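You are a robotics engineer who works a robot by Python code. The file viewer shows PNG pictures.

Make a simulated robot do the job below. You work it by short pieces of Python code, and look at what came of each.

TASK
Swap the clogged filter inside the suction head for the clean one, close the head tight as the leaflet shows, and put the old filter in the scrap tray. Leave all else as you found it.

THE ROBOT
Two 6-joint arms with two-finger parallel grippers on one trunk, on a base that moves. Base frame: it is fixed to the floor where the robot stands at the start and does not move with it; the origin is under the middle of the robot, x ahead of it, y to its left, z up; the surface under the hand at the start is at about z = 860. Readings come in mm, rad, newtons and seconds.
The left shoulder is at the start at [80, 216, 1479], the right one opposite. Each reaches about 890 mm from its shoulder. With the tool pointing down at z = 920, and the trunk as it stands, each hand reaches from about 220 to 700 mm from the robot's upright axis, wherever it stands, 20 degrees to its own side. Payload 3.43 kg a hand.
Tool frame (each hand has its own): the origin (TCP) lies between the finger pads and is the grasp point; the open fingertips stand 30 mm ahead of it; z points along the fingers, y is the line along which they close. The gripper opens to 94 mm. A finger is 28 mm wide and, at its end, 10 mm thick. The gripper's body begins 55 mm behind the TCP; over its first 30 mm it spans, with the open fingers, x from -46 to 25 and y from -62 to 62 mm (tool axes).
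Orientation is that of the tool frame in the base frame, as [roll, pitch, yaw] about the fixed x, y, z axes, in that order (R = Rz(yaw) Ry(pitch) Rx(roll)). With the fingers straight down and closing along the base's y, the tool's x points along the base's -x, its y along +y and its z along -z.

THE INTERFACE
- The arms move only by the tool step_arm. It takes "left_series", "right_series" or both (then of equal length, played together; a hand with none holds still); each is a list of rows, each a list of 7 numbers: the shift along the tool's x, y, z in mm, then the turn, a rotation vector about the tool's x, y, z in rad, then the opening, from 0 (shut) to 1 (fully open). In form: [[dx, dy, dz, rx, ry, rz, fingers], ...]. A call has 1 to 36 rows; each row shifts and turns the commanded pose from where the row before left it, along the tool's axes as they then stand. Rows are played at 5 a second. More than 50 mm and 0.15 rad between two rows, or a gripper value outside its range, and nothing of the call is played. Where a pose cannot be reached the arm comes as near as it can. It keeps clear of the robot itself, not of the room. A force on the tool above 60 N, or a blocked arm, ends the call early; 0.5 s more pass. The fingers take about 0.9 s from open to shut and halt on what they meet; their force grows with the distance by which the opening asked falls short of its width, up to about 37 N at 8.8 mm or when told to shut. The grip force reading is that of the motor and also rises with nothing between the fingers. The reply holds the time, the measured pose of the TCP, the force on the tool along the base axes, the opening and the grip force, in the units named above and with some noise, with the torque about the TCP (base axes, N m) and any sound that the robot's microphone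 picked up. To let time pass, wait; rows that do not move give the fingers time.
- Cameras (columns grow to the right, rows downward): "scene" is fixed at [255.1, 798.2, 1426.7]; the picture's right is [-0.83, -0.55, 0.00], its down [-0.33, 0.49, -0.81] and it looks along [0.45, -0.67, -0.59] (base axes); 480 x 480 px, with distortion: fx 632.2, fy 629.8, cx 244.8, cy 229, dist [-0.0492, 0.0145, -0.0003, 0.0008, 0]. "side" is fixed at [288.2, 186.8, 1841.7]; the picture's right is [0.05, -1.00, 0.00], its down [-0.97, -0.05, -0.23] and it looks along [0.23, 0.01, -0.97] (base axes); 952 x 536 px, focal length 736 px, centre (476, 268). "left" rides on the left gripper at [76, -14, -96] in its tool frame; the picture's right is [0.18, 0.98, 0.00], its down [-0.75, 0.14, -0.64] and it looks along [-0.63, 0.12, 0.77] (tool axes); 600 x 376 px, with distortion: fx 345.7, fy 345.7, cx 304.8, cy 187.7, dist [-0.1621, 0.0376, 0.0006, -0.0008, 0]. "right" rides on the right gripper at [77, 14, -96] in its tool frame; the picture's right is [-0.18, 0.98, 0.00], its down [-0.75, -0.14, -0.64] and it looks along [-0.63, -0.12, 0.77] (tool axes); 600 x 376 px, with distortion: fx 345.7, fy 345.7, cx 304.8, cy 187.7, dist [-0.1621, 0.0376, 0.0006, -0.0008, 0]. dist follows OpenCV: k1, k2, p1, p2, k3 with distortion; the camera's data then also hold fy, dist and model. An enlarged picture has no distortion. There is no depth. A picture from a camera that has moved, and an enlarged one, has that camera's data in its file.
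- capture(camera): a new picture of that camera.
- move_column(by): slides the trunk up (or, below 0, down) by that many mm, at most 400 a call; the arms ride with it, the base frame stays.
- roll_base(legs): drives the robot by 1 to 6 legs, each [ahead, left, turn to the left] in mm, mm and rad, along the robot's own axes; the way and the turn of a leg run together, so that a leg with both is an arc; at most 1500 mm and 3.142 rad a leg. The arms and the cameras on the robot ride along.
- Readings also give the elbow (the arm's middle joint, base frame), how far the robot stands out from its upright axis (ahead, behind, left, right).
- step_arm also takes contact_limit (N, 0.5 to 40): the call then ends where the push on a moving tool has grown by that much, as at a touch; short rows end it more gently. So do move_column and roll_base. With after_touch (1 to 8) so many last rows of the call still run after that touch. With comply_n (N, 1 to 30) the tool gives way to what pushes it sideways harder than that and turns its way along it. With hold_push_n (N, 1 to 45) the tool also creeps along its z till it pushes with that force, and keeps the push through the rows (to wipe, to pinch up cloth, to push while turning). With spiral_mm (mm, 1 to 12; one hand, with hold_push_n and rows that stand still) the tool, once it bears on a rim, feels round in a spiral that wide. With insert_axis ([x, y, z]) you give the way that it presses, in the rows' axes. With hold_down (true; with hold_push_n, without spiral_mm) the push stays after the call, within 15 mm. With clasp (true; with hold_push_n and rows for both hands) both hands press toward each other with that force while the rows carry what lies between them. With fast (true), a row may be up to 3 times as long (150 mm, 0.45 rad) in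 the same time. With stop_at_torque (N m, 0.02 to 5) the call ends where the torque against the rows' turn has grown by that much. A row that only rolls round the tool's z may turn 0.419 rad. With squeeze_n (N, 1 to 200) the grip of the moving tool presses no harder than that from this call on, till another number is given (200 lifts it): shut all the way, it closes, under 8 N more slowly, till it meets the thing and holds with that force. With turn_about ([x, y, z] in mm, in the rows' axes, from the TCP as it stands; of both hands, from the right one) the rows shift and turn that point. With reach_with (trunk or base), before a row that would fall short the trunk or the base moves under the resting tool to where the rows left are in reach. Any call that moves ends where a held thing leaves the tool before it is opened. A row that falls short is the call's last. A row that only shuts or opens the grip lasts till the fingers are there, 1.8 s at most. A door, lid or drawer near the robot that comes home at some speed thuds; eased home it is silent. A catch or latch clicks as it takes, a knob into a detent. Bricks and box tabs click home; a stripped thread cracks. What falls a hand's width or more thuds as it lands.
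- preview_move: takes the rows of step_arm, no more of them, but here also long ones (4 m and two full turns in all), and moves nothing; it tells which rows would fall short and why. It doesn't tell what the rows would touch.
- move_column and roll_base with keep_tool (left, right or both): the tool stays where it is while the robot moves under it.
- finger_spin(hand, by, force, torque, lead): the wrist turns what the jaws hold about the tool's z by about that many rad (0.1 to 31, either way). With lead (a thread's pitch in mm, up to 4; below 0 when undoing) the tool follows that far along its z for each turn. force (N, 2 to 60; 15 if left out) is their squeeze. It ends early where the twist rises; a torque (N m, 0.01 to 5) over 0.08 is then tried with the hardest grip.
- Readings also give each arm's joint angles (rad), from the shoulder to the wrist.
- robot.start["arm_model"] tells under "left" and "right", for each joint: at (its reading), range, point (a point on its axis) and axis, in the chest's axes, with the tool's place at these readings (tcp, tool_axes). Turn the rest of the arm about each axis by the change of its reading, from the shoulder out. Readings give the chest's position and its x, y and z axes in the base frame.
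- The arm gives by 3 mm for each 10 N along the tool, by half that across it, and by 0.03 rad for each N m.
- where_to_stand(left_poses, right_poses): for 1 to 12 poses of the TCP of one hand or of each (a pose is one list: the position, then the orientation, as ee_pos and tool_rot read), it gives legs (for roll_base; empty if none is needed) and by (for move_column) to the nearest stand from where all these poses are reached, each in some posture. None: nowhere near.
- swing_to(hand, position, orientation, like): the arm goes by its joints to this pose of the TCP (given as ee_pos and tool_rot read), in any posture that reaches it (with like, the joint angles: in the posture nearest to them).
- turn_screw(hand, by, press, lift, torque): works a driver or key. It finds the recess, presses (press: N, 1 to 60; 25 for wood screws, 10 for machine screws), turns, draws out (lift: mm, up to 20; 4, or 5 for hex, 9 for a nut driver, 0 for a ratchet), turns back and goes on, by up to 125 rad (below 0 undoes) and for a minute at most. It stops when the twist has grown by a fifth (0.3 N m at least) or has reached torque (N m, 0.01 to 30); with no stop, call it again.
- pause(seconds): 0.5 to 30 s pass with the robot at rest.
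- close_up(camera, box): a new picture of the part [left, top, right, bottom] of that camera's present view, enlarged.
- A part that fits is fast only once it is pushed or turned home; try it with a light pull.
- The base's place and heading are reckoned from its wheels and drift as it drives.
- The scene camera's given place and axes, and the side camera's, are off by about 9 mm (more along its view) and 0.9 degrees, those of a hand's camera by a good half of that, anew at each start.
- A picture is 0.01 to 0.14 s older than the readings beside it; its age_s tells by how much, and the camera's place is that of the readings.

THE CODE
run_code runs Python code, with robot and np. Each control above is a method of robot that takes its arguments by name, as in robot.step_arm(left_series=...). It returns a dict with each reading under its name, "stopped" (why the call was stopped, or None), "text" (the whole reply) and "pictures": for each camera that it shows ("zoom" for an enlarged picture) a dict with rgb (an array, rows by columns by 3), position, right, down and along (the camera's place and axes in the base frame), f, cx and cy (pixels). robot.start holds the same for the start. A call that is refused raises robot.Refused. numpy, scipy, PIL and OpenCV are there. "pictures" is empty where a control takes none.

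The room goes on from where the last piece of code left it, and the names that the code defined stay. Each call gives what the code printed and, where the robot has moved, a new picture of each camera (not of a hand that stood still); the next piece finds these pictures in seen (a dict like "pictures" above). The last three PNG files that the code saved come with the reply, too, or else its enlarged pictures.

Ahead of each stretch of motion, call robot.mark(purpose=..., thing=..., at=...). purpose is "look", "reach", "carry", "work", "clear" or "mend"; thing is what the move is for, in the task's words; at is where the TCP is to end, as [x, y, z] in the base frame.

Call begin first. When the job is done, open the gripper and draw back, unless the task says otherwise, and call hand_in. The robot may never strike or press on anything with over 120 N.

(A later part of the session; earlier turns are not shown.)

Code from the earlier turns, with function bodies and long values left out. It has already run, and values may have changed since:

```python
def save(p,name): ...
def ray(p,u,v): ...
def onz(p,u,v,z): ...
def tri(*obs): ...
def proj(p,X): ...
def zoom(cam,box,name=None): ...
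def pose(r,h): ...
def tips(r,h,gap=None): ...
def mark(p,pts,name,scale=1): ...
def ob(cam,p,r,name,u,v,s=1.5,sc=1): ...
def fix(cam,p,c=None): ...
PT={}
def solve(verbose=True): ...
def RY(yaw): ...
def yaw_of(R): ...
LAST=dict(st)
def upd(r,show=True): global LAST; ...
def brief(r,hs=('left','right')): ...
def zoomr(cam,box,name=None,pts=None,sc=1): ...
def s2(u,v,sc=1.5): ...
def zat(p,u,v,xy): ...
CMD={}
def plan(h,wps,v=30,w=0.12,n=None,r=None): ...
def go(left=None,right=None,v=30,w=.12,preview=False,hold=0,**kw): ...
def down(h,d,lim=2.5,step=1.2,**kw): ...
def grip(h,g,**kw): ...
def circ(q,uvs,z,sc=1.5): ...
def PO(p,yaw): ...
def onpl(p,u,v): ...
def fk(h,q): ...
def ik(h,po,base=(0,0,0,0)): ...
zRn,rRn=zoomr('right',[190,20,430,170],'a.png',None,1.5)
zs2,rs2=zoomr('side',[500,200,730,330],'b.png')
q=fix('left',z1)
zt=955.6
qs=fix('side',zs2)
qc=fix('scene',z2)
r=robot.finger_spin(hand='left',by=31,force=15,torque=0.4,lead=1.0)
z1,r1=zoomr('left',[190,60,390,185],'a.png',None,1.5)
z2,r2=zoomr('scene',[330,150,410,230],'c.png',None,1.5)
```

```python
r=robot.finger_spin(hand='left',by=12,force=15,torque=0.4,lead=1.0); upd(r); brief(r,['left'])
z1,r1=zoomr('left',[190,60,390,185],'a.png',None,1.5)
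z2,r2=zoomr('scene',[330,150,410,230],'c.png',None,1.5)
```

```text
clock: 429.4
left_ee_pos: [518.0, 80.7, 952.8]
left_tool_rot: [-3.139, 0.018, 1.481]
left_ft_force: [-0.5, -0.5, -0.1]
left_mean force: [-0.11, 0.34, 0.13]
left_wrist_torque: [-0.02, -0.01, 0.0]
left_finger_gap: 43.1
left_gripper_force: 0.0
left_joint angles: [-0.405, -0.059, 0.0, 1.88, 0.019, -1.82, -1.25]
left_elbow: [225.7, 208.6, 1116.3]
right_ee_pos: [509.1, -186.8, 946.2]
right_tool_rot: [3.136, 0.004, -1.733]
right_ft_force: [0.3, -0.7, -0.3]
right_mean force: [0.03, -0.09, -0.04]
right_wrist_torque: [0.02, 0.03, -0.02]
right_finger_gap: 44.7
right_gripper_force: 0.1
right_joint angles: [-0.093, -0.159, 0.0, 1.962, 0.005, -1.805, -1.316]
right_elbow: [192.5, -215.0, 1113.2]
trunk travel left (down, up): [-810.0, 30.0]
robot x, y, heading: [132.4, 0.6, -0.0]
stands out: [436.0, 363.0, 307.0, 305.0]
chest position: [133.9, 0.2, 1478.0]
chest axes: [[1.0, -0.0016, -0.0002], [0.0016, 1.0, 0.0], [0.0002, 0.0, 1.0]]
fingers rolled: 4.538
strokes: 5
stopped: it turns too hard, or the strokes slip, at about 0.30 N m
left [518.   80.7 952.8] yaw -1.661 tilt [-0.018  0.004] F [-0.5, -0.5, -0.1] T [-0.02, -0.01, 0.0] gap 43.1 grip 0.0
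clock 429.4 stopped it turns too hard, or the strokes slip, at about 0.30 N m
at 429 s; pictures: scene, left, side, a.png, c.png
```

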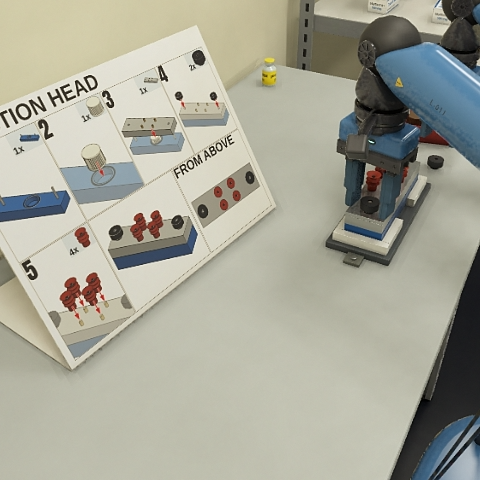

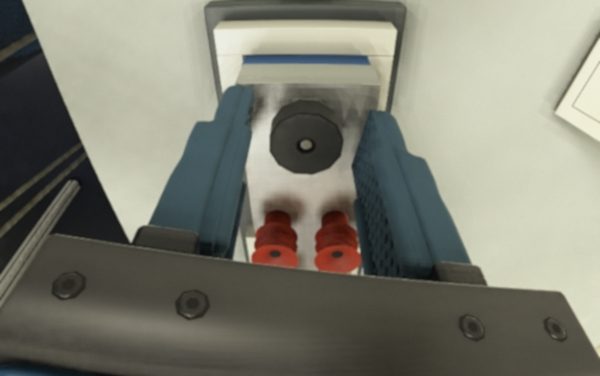

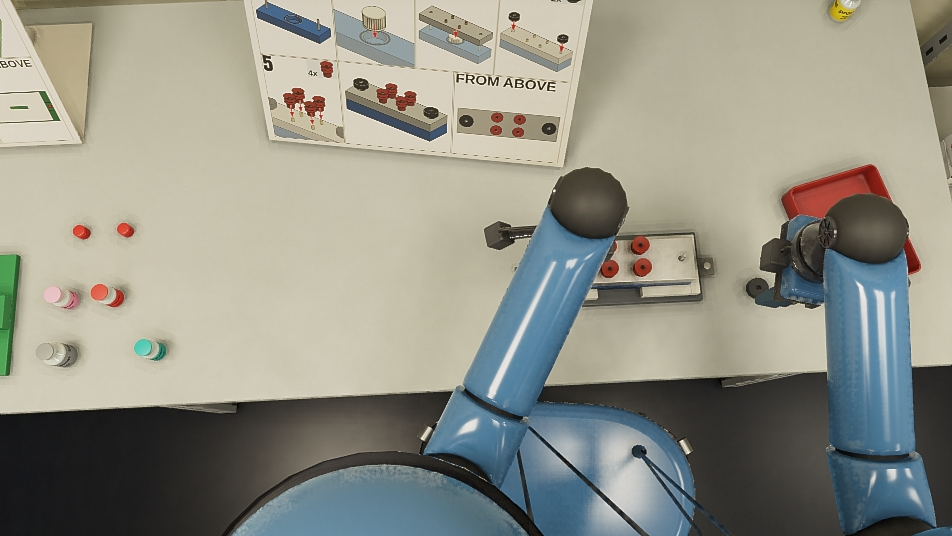

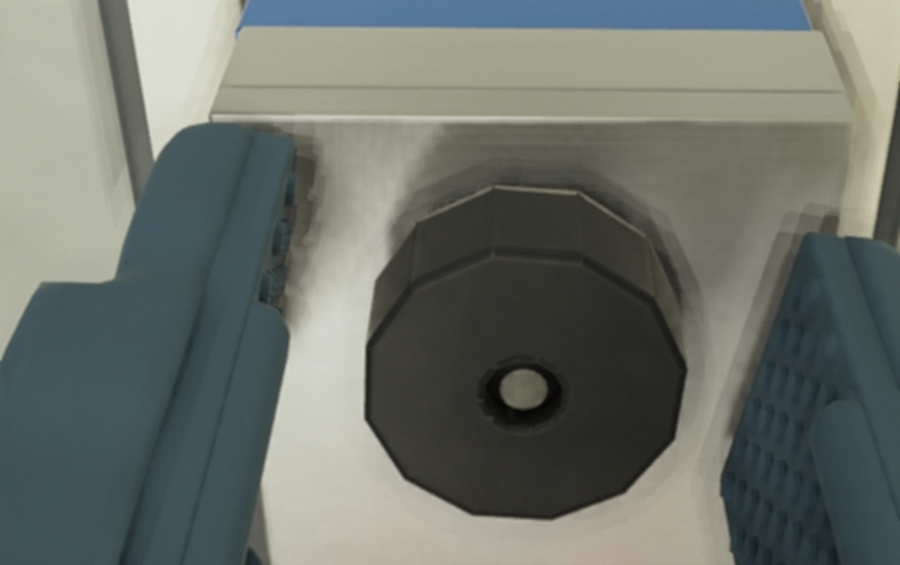

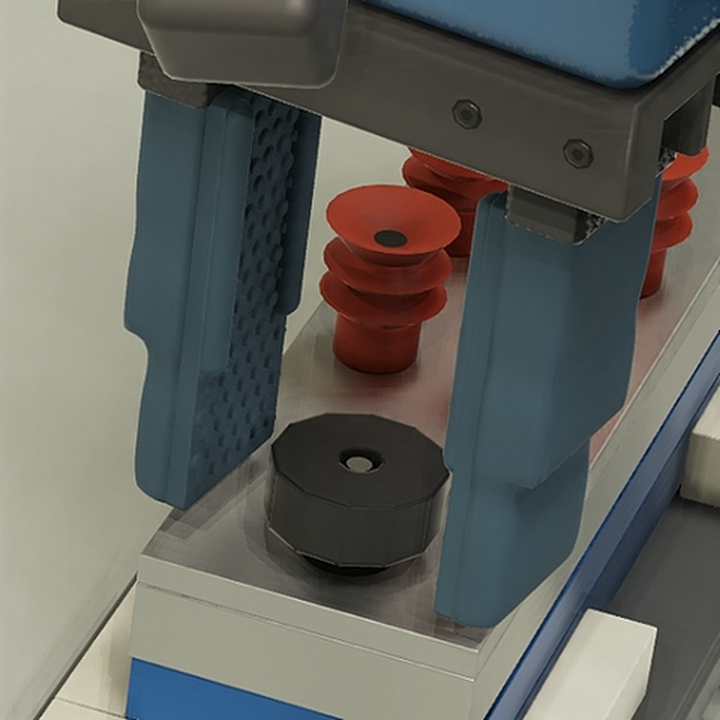

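```python
def nutang(cam,p,uv,z):
    q=fix(cam,p); V=np.array([onz(q,*s2(*x),z) for x in uv]); c=circ(q,uv,z)[0]; a=np.arctan2(V[:,1]-c[1],V[:,0]-c[0]); return np.degrees(np.angle(np.exp(12j*a).sum())/12).round(1),c
print(nutang('left',z1,[(494,250),(582,255),(655,297),(687,368),(675,438),(624,493),(552,519),(472,517),(404,481),(365,418),(367,347),(413,283)],933))
zA=z2
r=robot.step_arm(left_series=[[0,0,0,0,0,0,0]]+[[0,0,0,0,0,0.04,0]]*5+[[0,0,0,0,0,0,0]],squeeze_n=200,stop_at_torque=0.45); upd(r); brief(r,['left'])
z1,r1=zoomr('left',[190,60,390,185],'a.png',None,1.5)
z2,r2=zoomr('scene',[330,150,410,230],'c.png',None,1.5)
```

```text
(np.float64(-13.6), array([516.99,  79.05]))
clock: 432.8
left_ee_pos: [517.9, 80.7, 952.9]
left_tool_rot: [-3.136, 0.017, 1.287]
left_ft_force: [-1.0, -0.3, -1.8]
left_wrist_torque: [0.03, -0.02, 0.13]
left_finger_gap: 24.9
left_gripper_force: 36.6
left_joint angles: [-0.407, -0.058, 0.0, 1.88, 0.017, -1.824, -1.443]
left_elbow: [225.7, 208.6, 1116.3]
right_ee_pos: [509.2, -186.8, 946.1]
right_tool_rot: [3.136, 0.004, -1.733]
right_ft_force: [0.0, -1.1, -0.5]
right_wrist_torque: [-0.04, -0.01, 0.01]
right_finger_gap: 44.7
right_gripper_force: 0.0
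right_joint angles: [-0.093, -0.159, 0.0, 1.962, 0.005, -1.805, -1.316]
right_elbow: [192.5, -215.0, 1113.2]
left joints allow a turn about the tool's z of: [1.571, -4.363]
trunk travel left (down, up): [-810.0, 30.0]
robot x, y, heading: [132.4, 0.6, -0.0]
stands out: [439.0, 363.0, 307.0, 305.0]
chest position: [134.1, 0.3, 1477.9]
chest axes: [[1.0, -0.0016, -0.0003], [0.0016, 1.0, 0.0], [0.0003, 0.0, 1.0]]
left [517.9  80.7 952.9] yaw -1.855 tilt [-0.015  0.01 ] F [-1.0, -0.3, -1.8] T [0.03, -0.02, 0.13] gap 24.9 grip 36.6
clock 432.8 stopped None
at 433 s; pictures: scene, left, side, a.png, c.png
```

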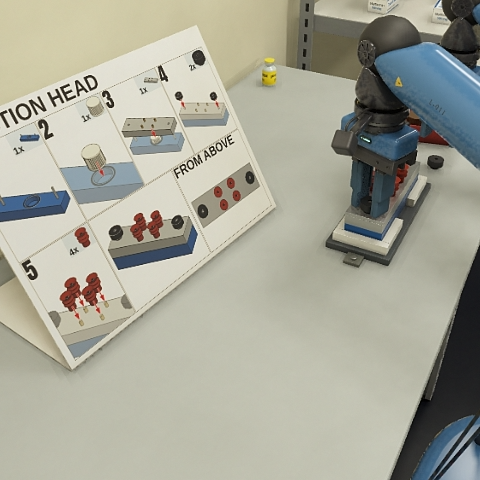

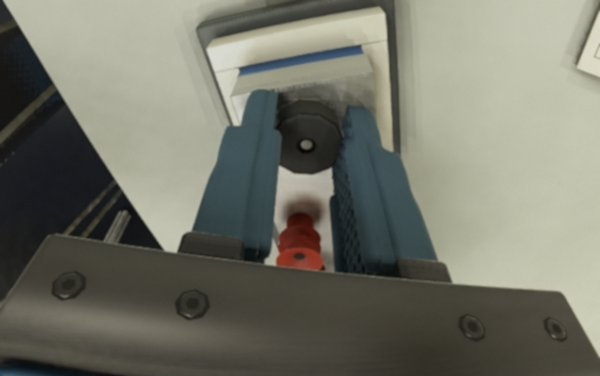

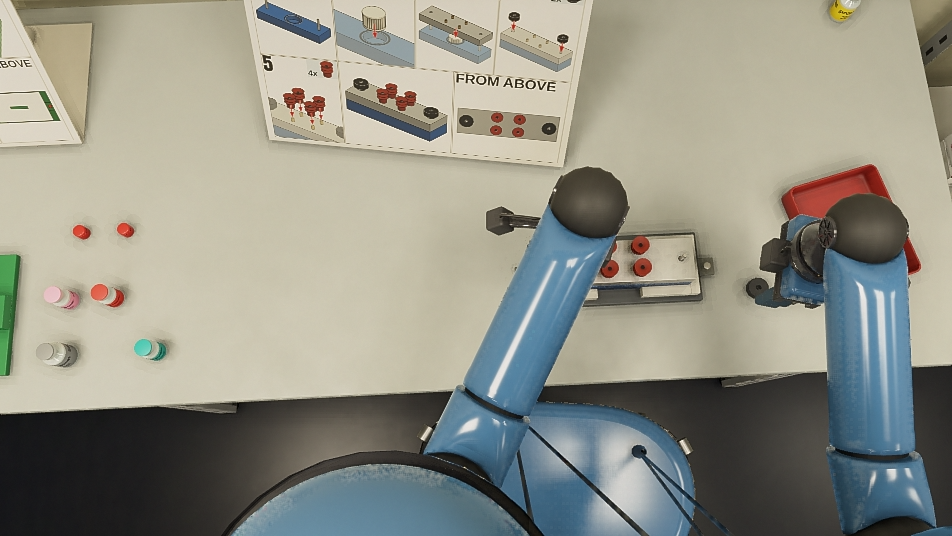

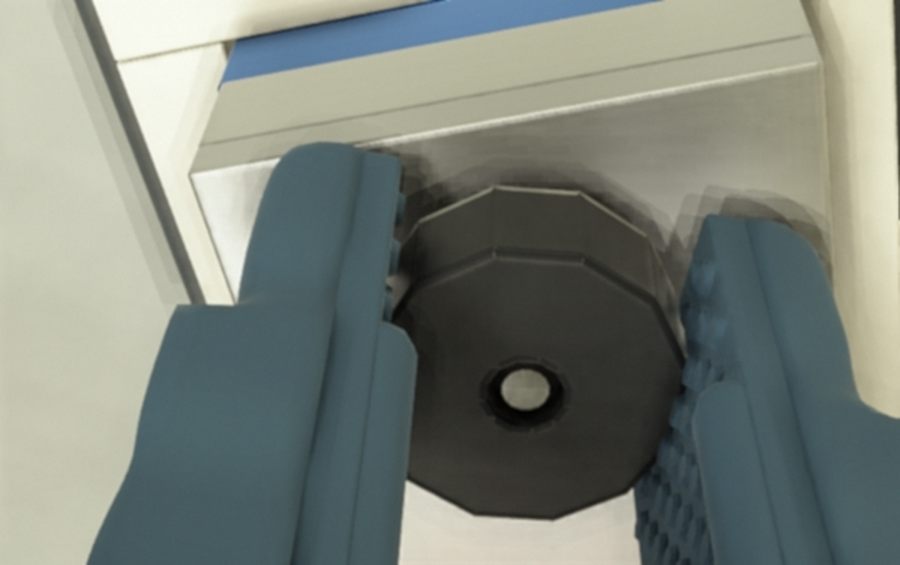

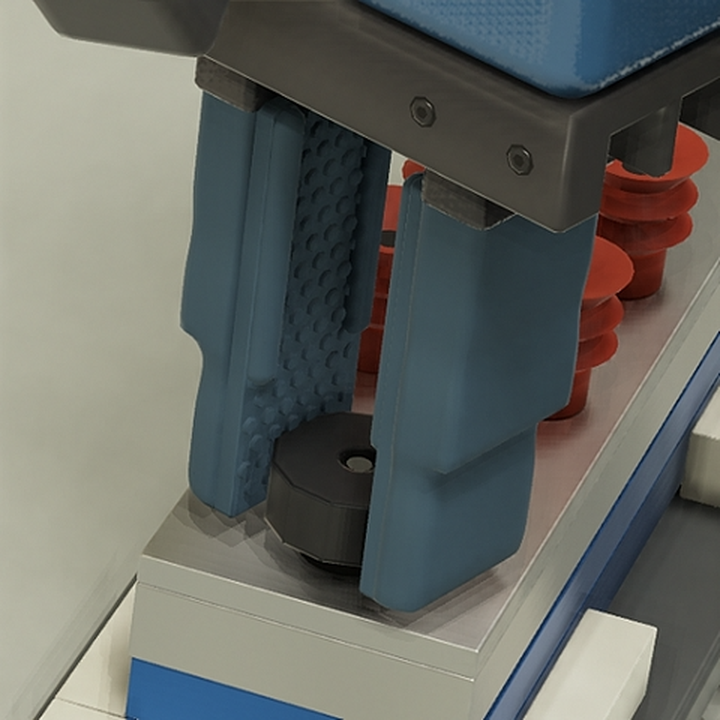

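```python
r=robot.step_arm(left_series=[[0,0,0.008,0,0,0.05,0]]*14,stop_at_torque=0.35); upd(r,False); brief(r,['left']); print([l for l in r['text'].split('\n') if 'sound' in l or 'hear' in l or 'microphone' in l])
z1,r1=zoomr('left',[190,60,390,185],'a.png',None,1.5)
z2,r2=zoomr('scene',[330,150,410,230],'c.png',None,1.5)
```

```text
left [517.8  80.5 952.9] yaw -2.456 tilt [-0.013  0.01 ] F [-1.5, -0.2, 0.8] T [-0.1, -0.01, -0.25] gap 24.9 grip 36.9
clock 438.4 stopped stopped in row 14 (left hand): the torque grew by the amount asked; the commanded pose is now the measured one
[]
at 438 s; pictures: scene, left, side, a.png, c.png
```

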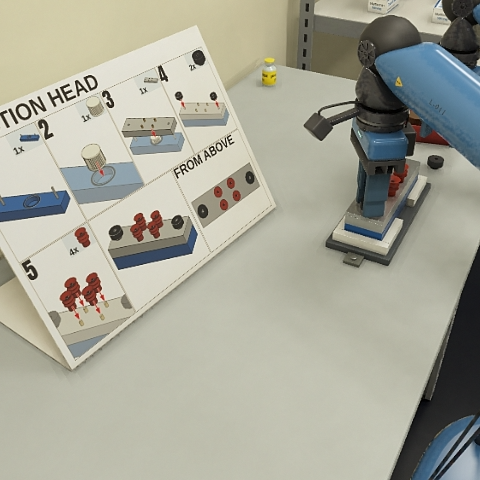

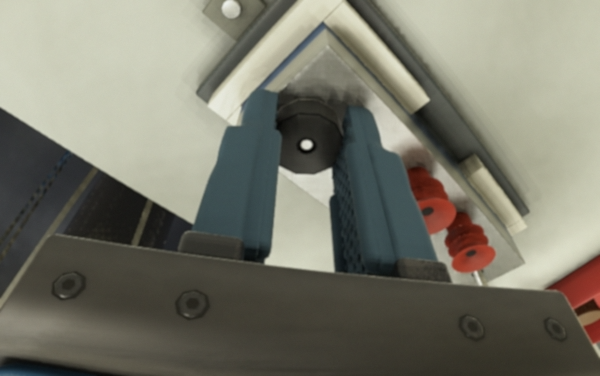

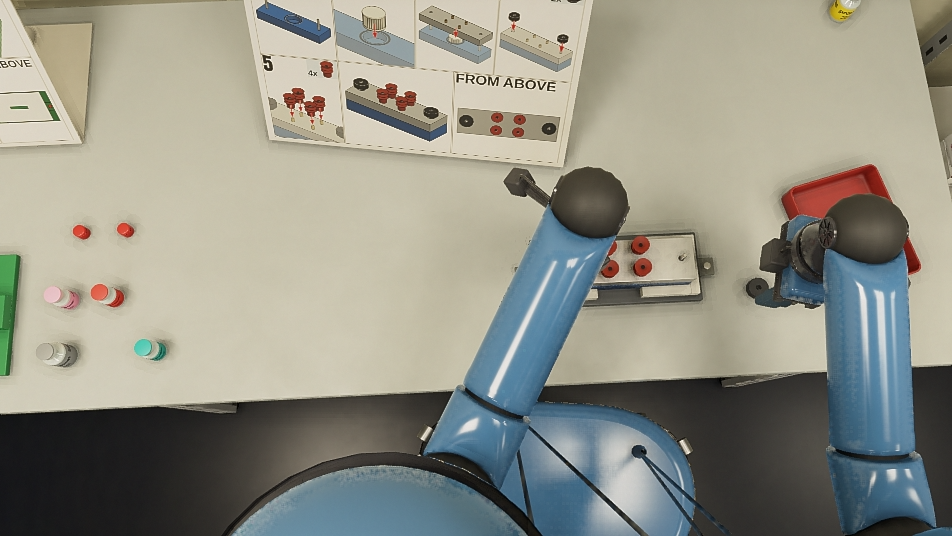

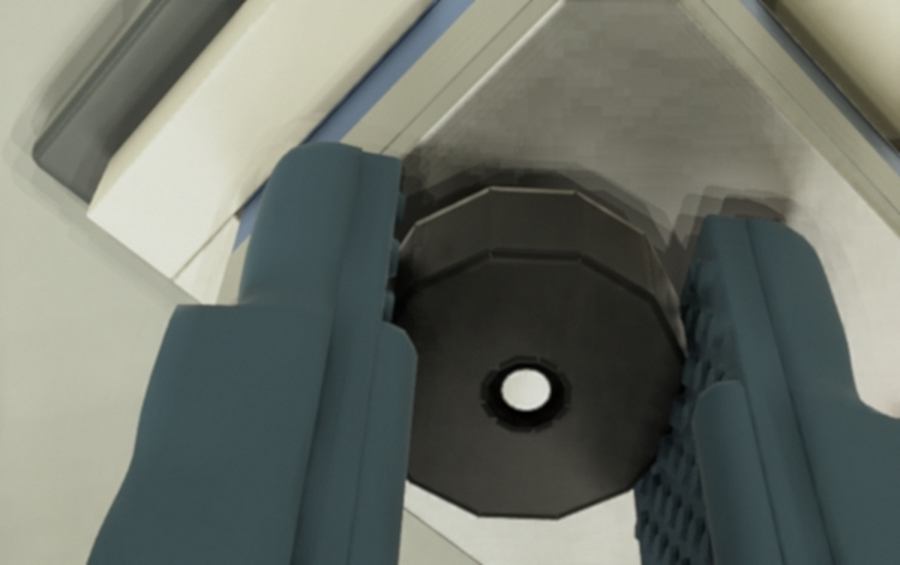

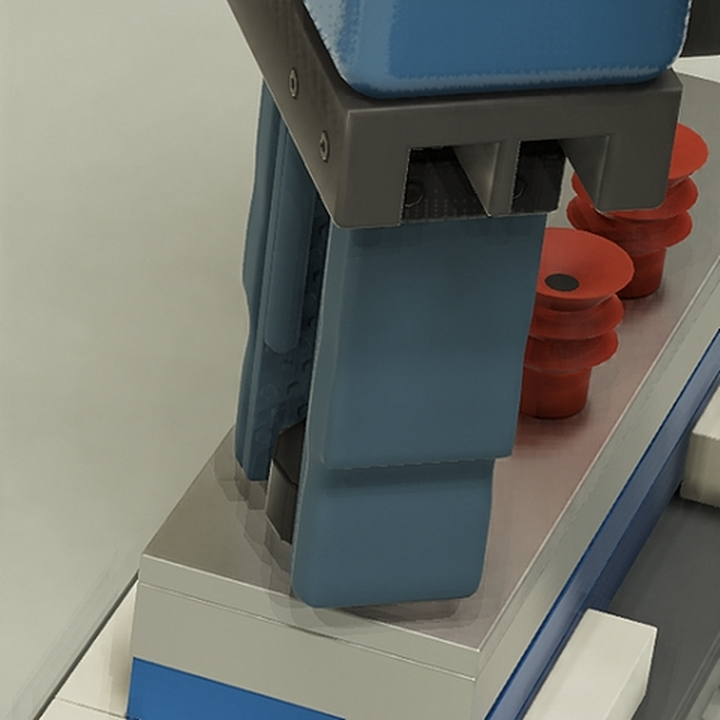

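```python
P,R=pose(LAST,'left'); CMD['left']=(P.copy(),R.copy()); yl=yaw_of(R)
robot.mark(purpose='clear',thing='left thumb nut',at=[500.,260.,1000.])
grip('left',44)
r=go(left=[([P[0],P[1]+1,982],yl,44),([510,150,1000],-2.0,70),([500,260,1000],-1.3,94)],v=30,w=.13)
q=fix('right',zRn)
uv=[(422,186),(475,196),(514,232),(527,283),(516,329),(481,363),(433,376),(384,367),(345,337),(328,291),(336,239),(370,202)]
c,rad=circ(q,uv,876.5); print(c,rad)
robot.mark(purpose='reach',thing='right thumb nut',at=[float(c[0]),float(c[1]),894.5])
r=go(right=[([c[0]-0.3,c[1]-0.5,894.5],1.403,42)],v=16,contact_limit=8,hold=1)
z1,r1=zoomr('right',[210,70,410,195],'a.png',None,1.5)
z2,r2=zoomr('scene',[330,150,410,230],'c.png',None,1.5)
```

```text
left [518.1  80.5 952.6] yaw -2.447 tilt [-0.016  0.01 ] F [0.3, 0.7, 0.3] T [0.0, 0.0, -0.02] gap 44.1 grip 0.0
clock 438.9 stopped None
left [498.7 262.4 998.4] yaw -1.295 tilt [-0.002 -0.001] F [-0.3, 0.3, -0.5] T [0.02, 0.0, -0.02] gap 93.3 grip 0.1
clock 442.2 stopped None
[ 509.78 -187.59] 14.06
right [ 506.5 -186.7  895.8] yaw 1.409 tilt [0.005 0.006] F [0.7, -0.5, -0.3] T [0.0, -0.01, -0.04] gap 42.6 grip 0.1
clock 444.6 stopped None
at 445 s; pictures: scene, right, left, side, a.png, c.png
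```

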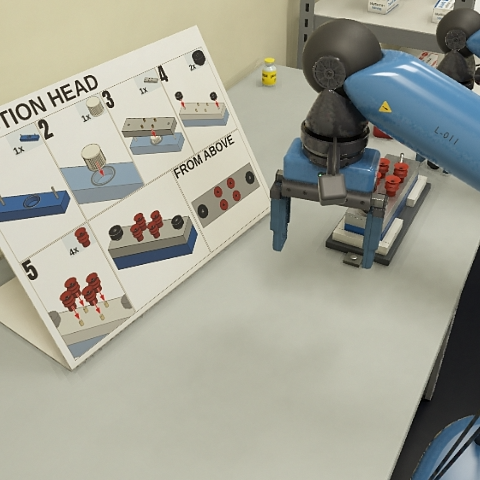

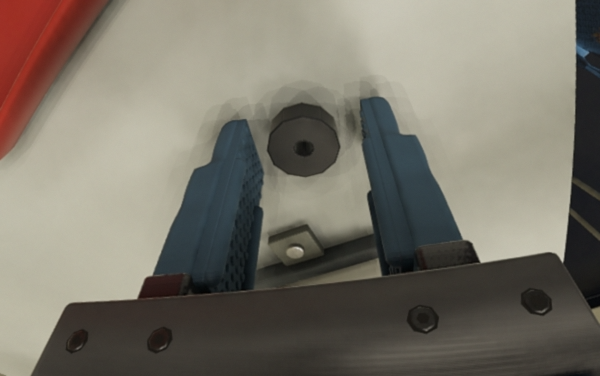

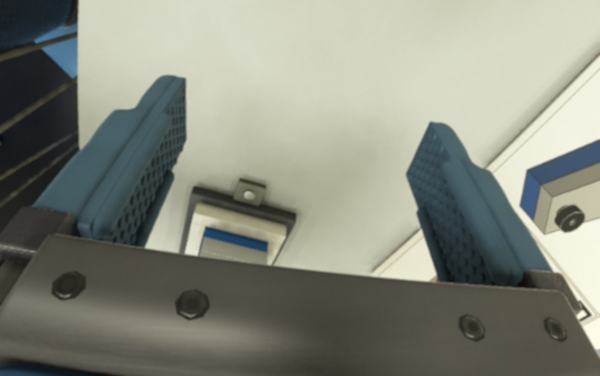

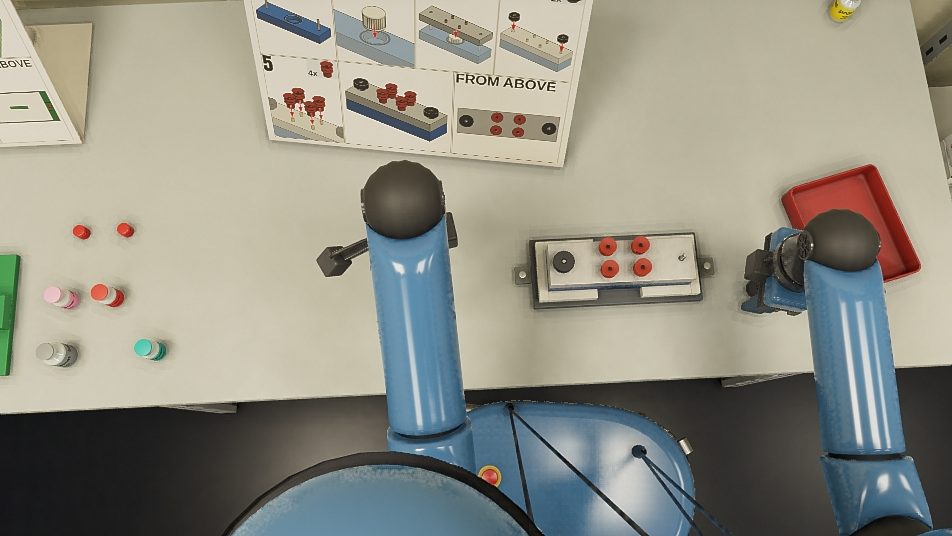

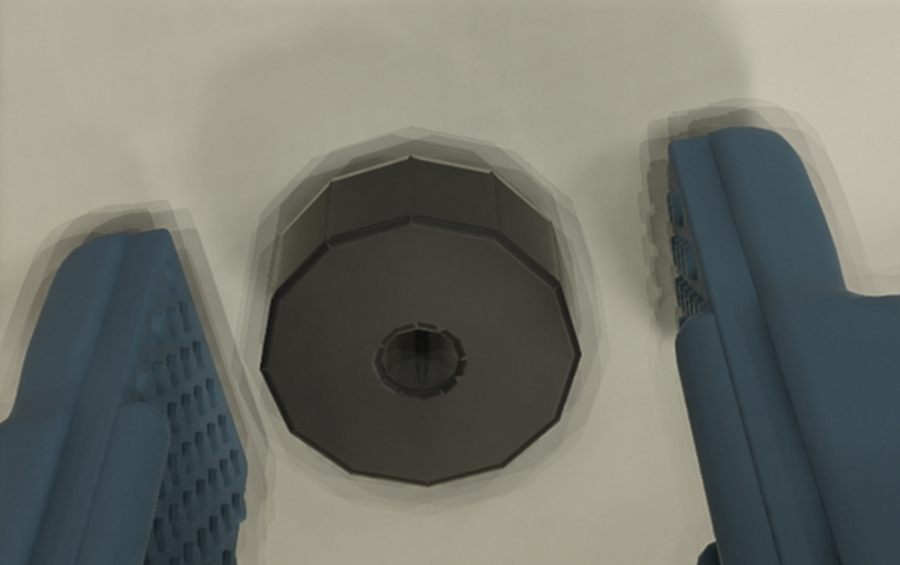

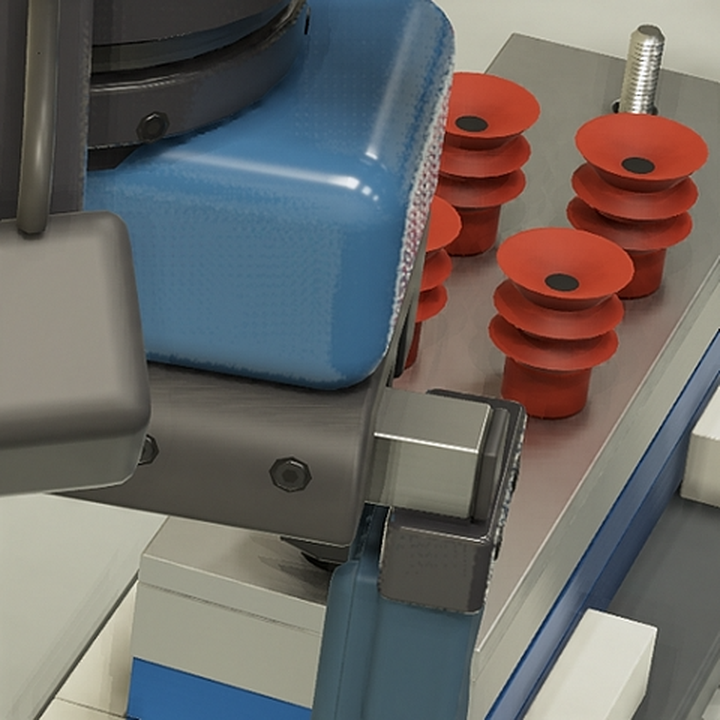

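```python
p=CMD['right'][0]
r=go(right=[([p[0]+0.8,p[1]-0.3,894.0],1.403,0)],hold=4,squeeze_n=15)
GZ=LAST['right_ee_pos'][2]
studR=np.array([532.9,-73.6])
if 24<r['right_finger_gap']<28 and r['right_gripper_force']>8:
    robot.mark(purpose='carry',thing='right thumb nut',at=[532.9,-73.6,955.])
    p=CMD['right'][0]
    r=go(right=[([p[0],p[1]+2,930],1.6,0),([522,-135,976],2.2,0),([*studR,975],2.75,0)],v=25,w=.13,hold=2)
z1,r1=zoomr('right',[210,60,410,185],'a.png',None,1.5)
z2,r2=zoomr('scene',[362,110,442,190],'c.png',None,1.5)
zs2,rs2=zoomr('side',[500,200,730,330],'b.png')
```

```text
right [ 507.2 -188.7  894.1] yaw 1.409 tilt [0.005 0.006] F [-0.3, -0.2, 0.4] T [-0.02, -0.05, -0.03] gap 25.1 grip 14.9
clock 447.2 stopped None
right [530.9 -73.8 977.3] yaw 2.755 tilt [0.011 0.007] F [-0.3, -0.2, -1.1] T [0.01, 0.0, -0.04] gap 25.1 grip 14.4
clock 450.5 stopped None
at 451 s; pictures: scene, right, side, a.png, c.png, b.png
```

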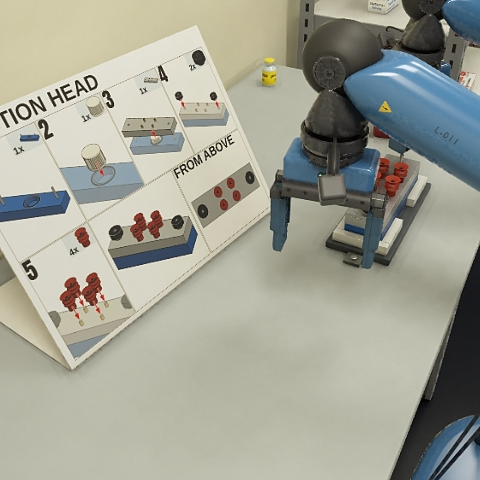

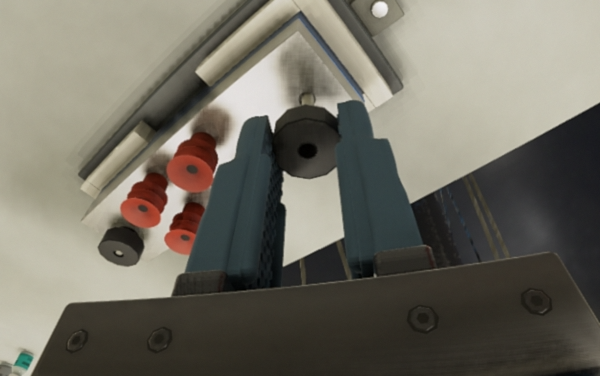

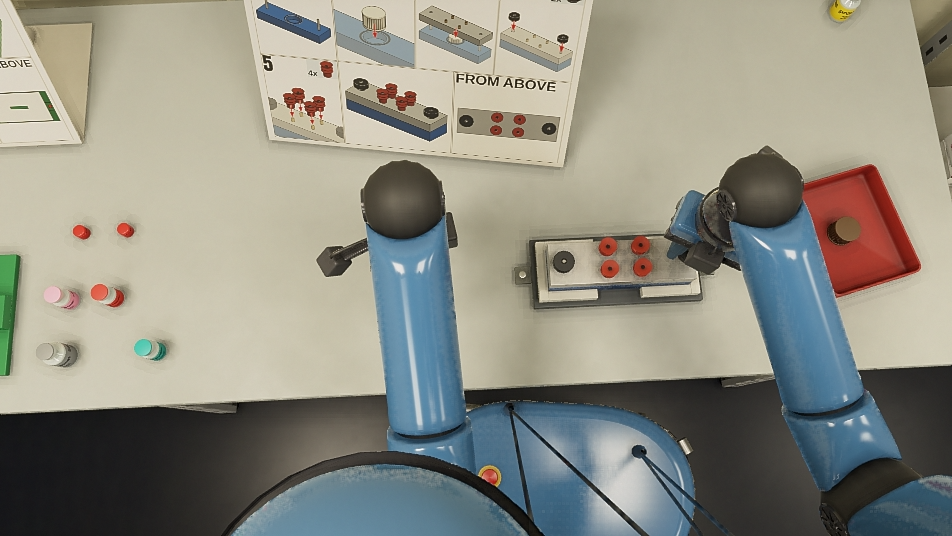

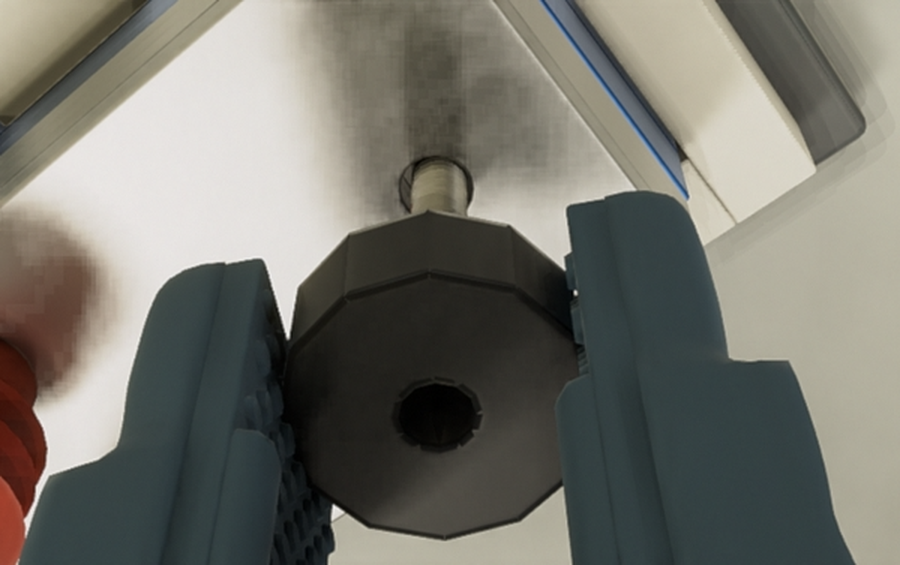

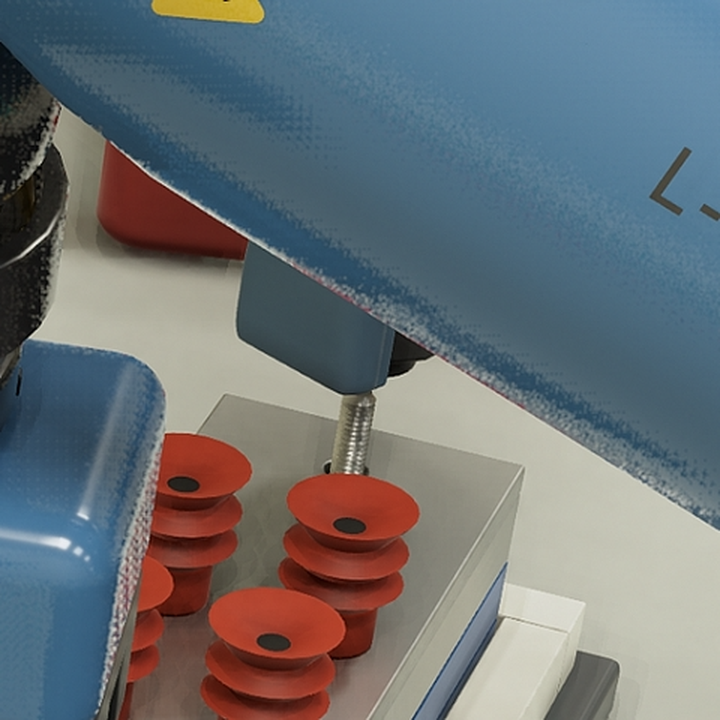

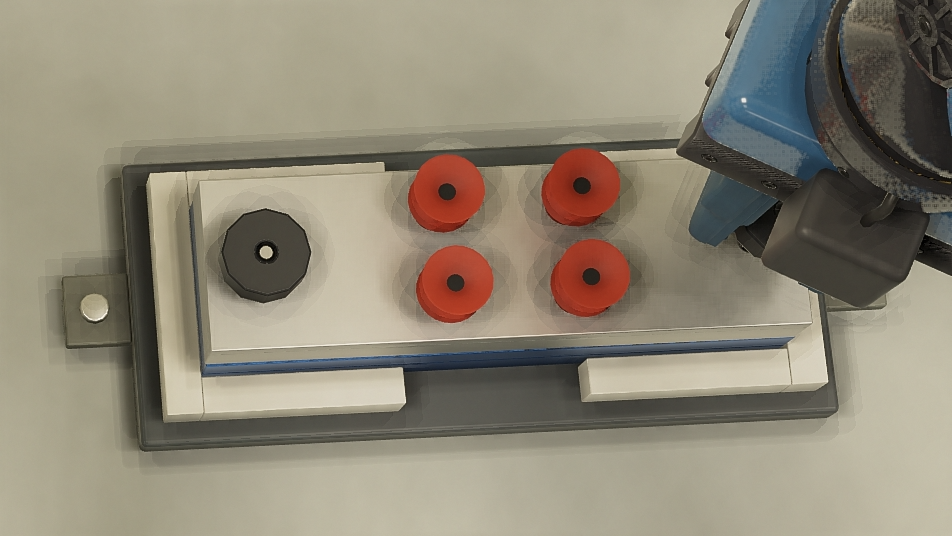

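```python
q=fix('right',z1); zt=977.3-(894.1-876.7)
print('nut',circ(q,[(429,270),(515,283),(577,340),(520,521),(445,540),(368,528),(310,485),(289,352),(345,294)],zt-.3), onz(q,*s2(437,414),zt).round(2))
print('hole',circ(q,[(399,190),(410,165),(436,156),(463,166),(474,188),(405,210),(469,208)],916.5))
print('stud foot',circ(q,[(412,187),(420,168),(440,161),(459,169),(467,187)],916.5), onz(q,*s2(439.5,187),916.5).round(2))
print(CMD['right'][0],pose(LAST,'right')[0])
```

```text
nut (array([532.95, -72.22]), 13.79) [533.17 -72.29 959.9 ]
hole (array([532.77, -71.49]), 4.04)
stud foot (array([533.02, -72.03]), 2.95) [532.99 -72.04 916.5 ]
[532.9 -73.6 975. ] [530.9 -73.8 977.3]
at 451 s; pictures: none, as the robot has not moved
```

```python
r=down('right',24,lim=4,step=1.7)
z1,r1=zoomr('right',[210,70,410,195],'a.png',None,1.5)
z2,r2=zoomr('scene',[362,110,442,190],'c.png',None,1.5)
```

```text
right [529.9 -73.9 956.8] yaw 2.752 tilt [0.    0.002] F [1.4, -1.1, -1.0] T [-0.06, 0.01, 0.0] gap 25.1 grip 14.7
clock 453.8 stopped stopped in row 14 (right hand): the force on the tool changed by as much as was asked; the commanded pose now lies on the row's line, as far along as the tool got
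at 454 s; pictures: scene, right, side, a.png, c.png
```

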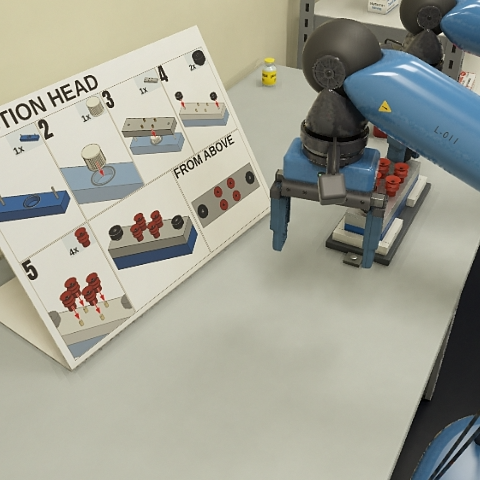

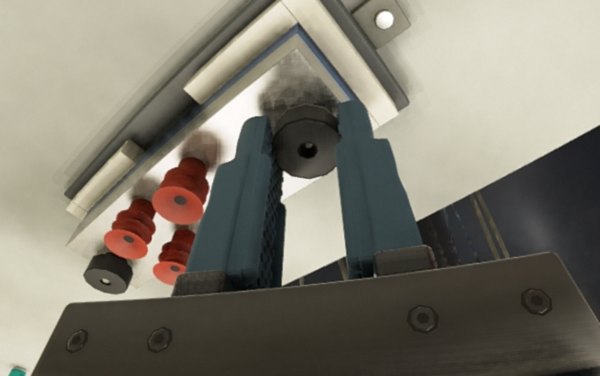

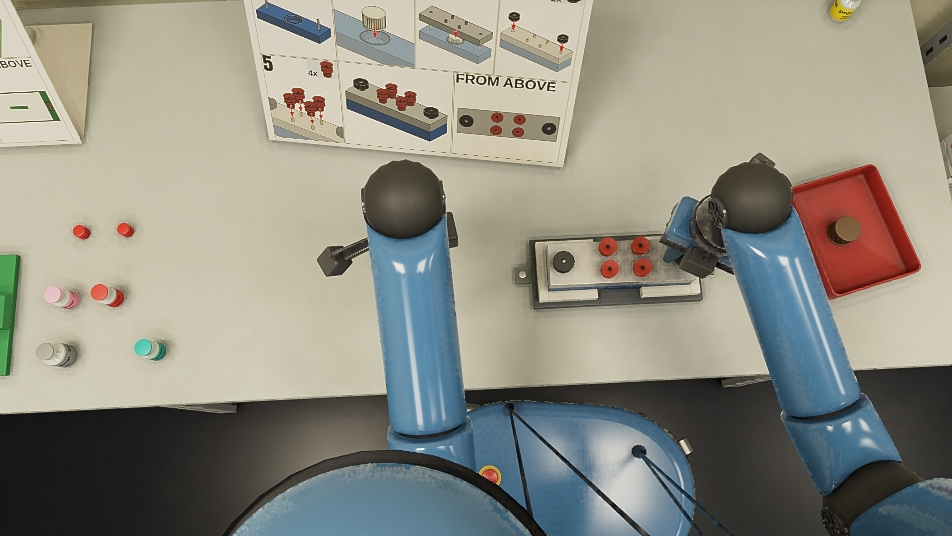

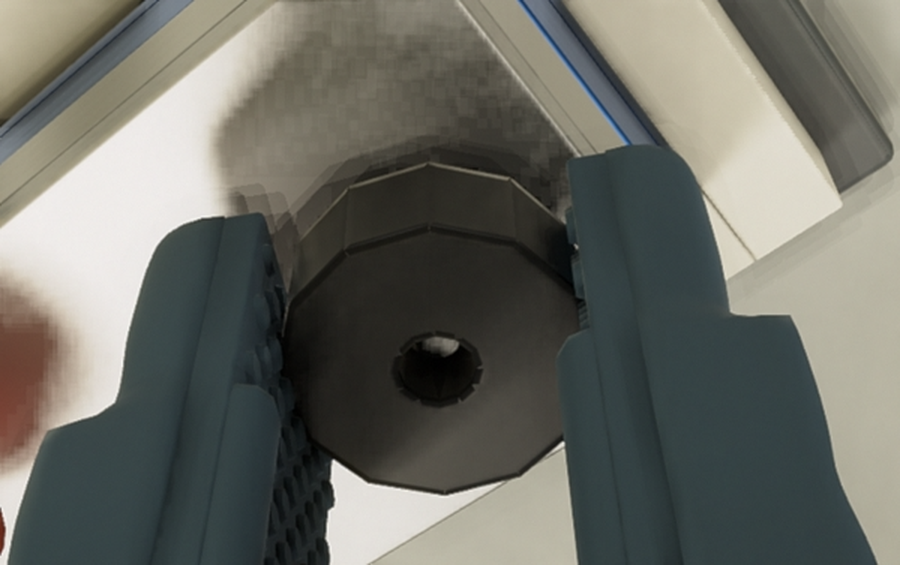

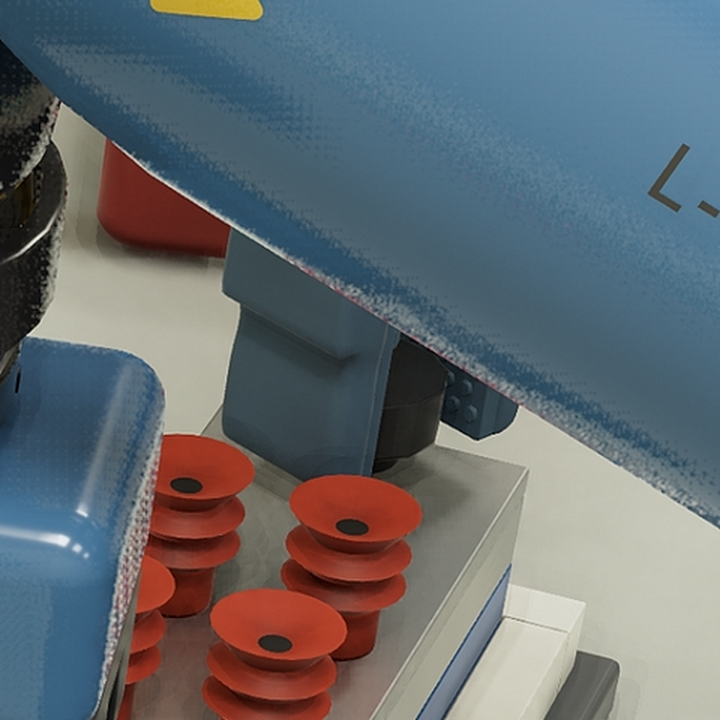

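```python
robot.mark(purpose='work',thing='right thumb nut: screw it down tight',at=[531.,-73.8,952.5])
r=robot.finger_spin(hand='right',by=24.5,force=15,lead=1.0); upd(r); brief(r,['right'])
z1,r1=zoomr('right',[210,70,410,195],'a.png',None,1.5)
z2,r2=zoomr('scene',[362,110,442,190],'c.png',None,1.5)
```

```text
clock: 515.7
left_ee_pos: [498.8, 260.9, 998.2]
left_tool_rot: [3.141, 0.002, 1.845]
left_ft_force: [-0.4, 0.3, 0.4]
left_mean force: [0.1, 0.11, 0.01]
left_wrist_torque: [-0.01, 0.01, -0.01]
left_finger_gap: 93.3
left_gripper_force: 0.1
left_joint angles: [0.159, -0.152, 0.0, 2.121, 0.002, -1.969, -1.454]
left_elbow: [194.9, 210.9, 1114.0]
right_ee_pos: [532.4, -74.8, 954.3]
right_tool_rot: [-3.14, -0.003, 1.003]
right_ft_force: [0.2, 1.0, 0.4]
right_mean force: [-0.3, 0.13, -0.58]
right_wrist_torque: [0.01, 0.01, -0.03]
right_finger_gap: 39.5
right_gripper_force: 0.0
right_joint angles: [-0.412, -0.014, 0.0, 1.838, 0.002, -1.822, 2.55]
right_elbow: [243.4, -201.5, 1117.1]
trunk travel left (down, up): [-810.0, 30.0]
robot x, y, heading: [132.4, 0.6, -0.0]
stands out: [479.0, 363.0, 359.0, 308.0]
chest position: [133.3, 1.2, 1479.6]
chest axes: [[1.0, -0.0016, -0.0001], [0.0016, 1.0, 0.0], [0.0001, 0.0, 1.0]]
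fingers rolled: 20.595
strokes: 7
right [532.4 -74.8 954.3] yaw -2.139 tilt [ 0.003 -0.   ] F [0.2, 1.0, 0.4] T [0.01, 0.01, -0.03] gap 39.5 grip 0.0
clock 515.7 stopped None
at 516 s; pictures: scene, right, side, a.png, c.png
```

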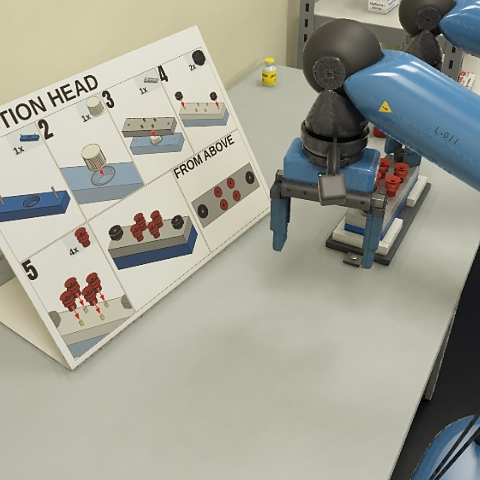

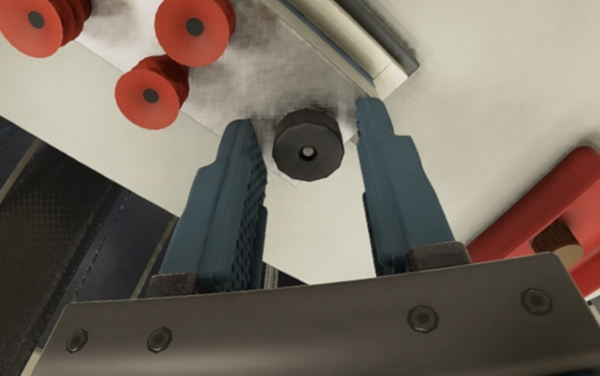

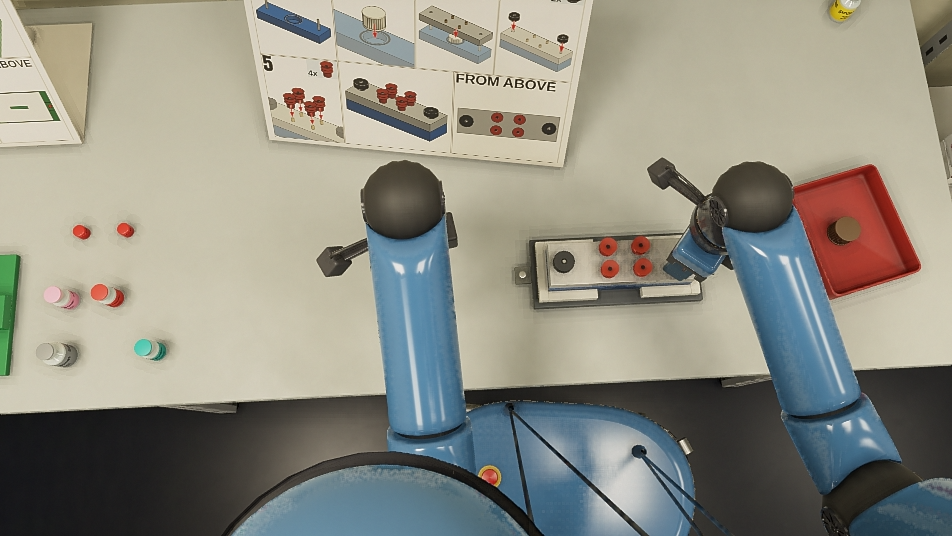

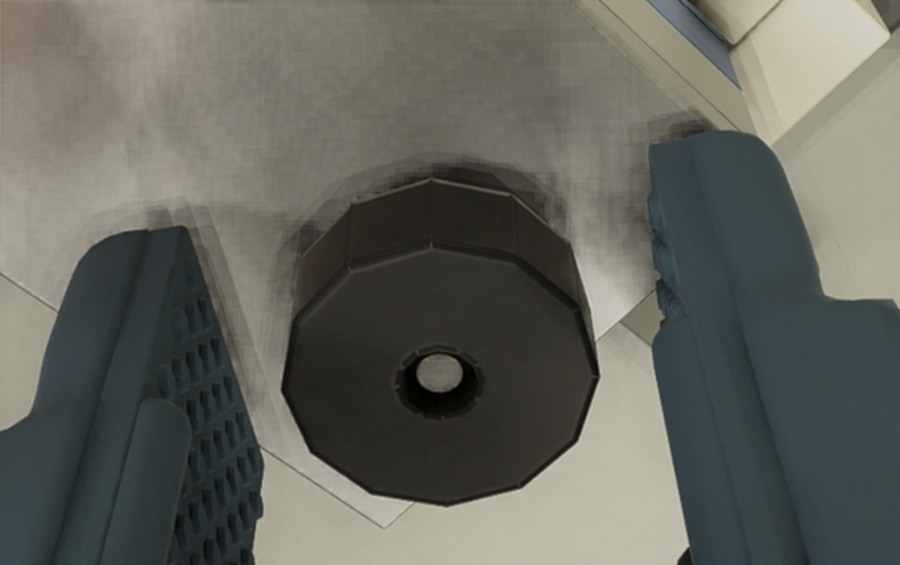

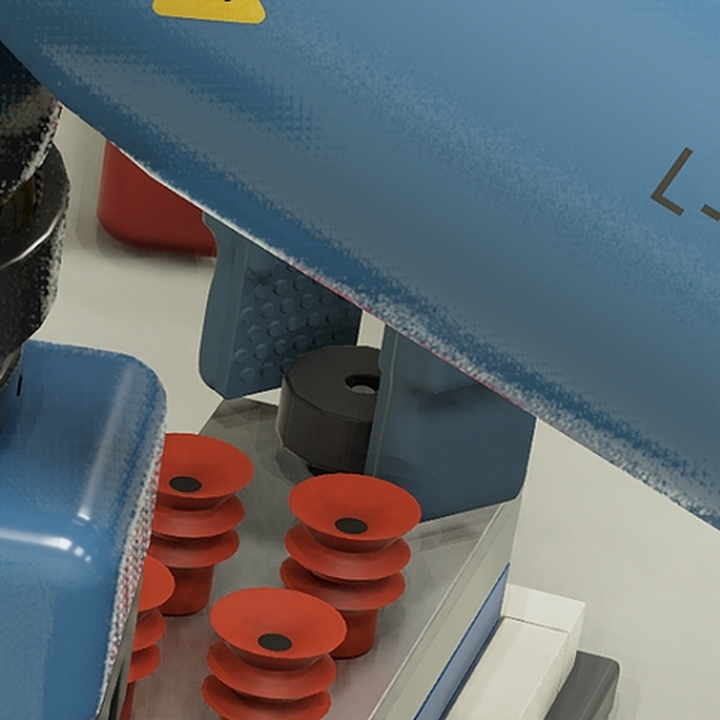

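```python
g=40/94
rows=[[0,0,0,0,0,-a,g] for a in [0.2]+[0.405]*12+[0.25,0.12]]
r=robot.step_arm(right_series=rows+[[0,0,0,0,0,0,0]],squeeze_n=200); upd(r,False); brief(r,['right']); print(r['right_joint angles'])
if not r['stopped']:
    r=robot.step_arm(right_series=[[0,0,0.023,0,0,0.145,0]]*34,stop_at_torque=0.25); upd(r,False); brief(r,['right']); print(r['right_joint angles'])
    print([l for l in r['text'].split('\n') if not l.startswith(('left_','right_','chest','robot','stands','trunk'))])
z1,r1=zoomr('right',[210,70,410,195],'a.png',None,1.5)
z2,r2=zoomr('scene',[362,110,442,190],'c.png',None,1.5)
```

```text
right [532.5 -74.6 952.8] yaw -2.990 tilt [0.004 0.007] F [0.6, 0.2, 0.2] T [0.01, -0.03, 0.03] gap 25.2 grip 36.8
clock 519.8 stopped None
[-0.412, -0.012, 0.0, 1.834, 0.005, -1.826, -2.883]
right [532.5 -74.9 952.3] yaw -1.633 tilt [-0.001 -0.003] F [0.4, -3.1, -0.1] T [-0.1, -0.35, 0.26] gap 25.1 grip 37.4
clock 527.8 stopped None
[-0.415, -0.017, 0.0, 1.838, -0.002, -1.817, 2.047]
['clock: 527.8', "right joints allow a turn about the tool's z of: [0.873, -5.061]"]
at 528 s; pictures: scene, right, side, a.png, c.png
```

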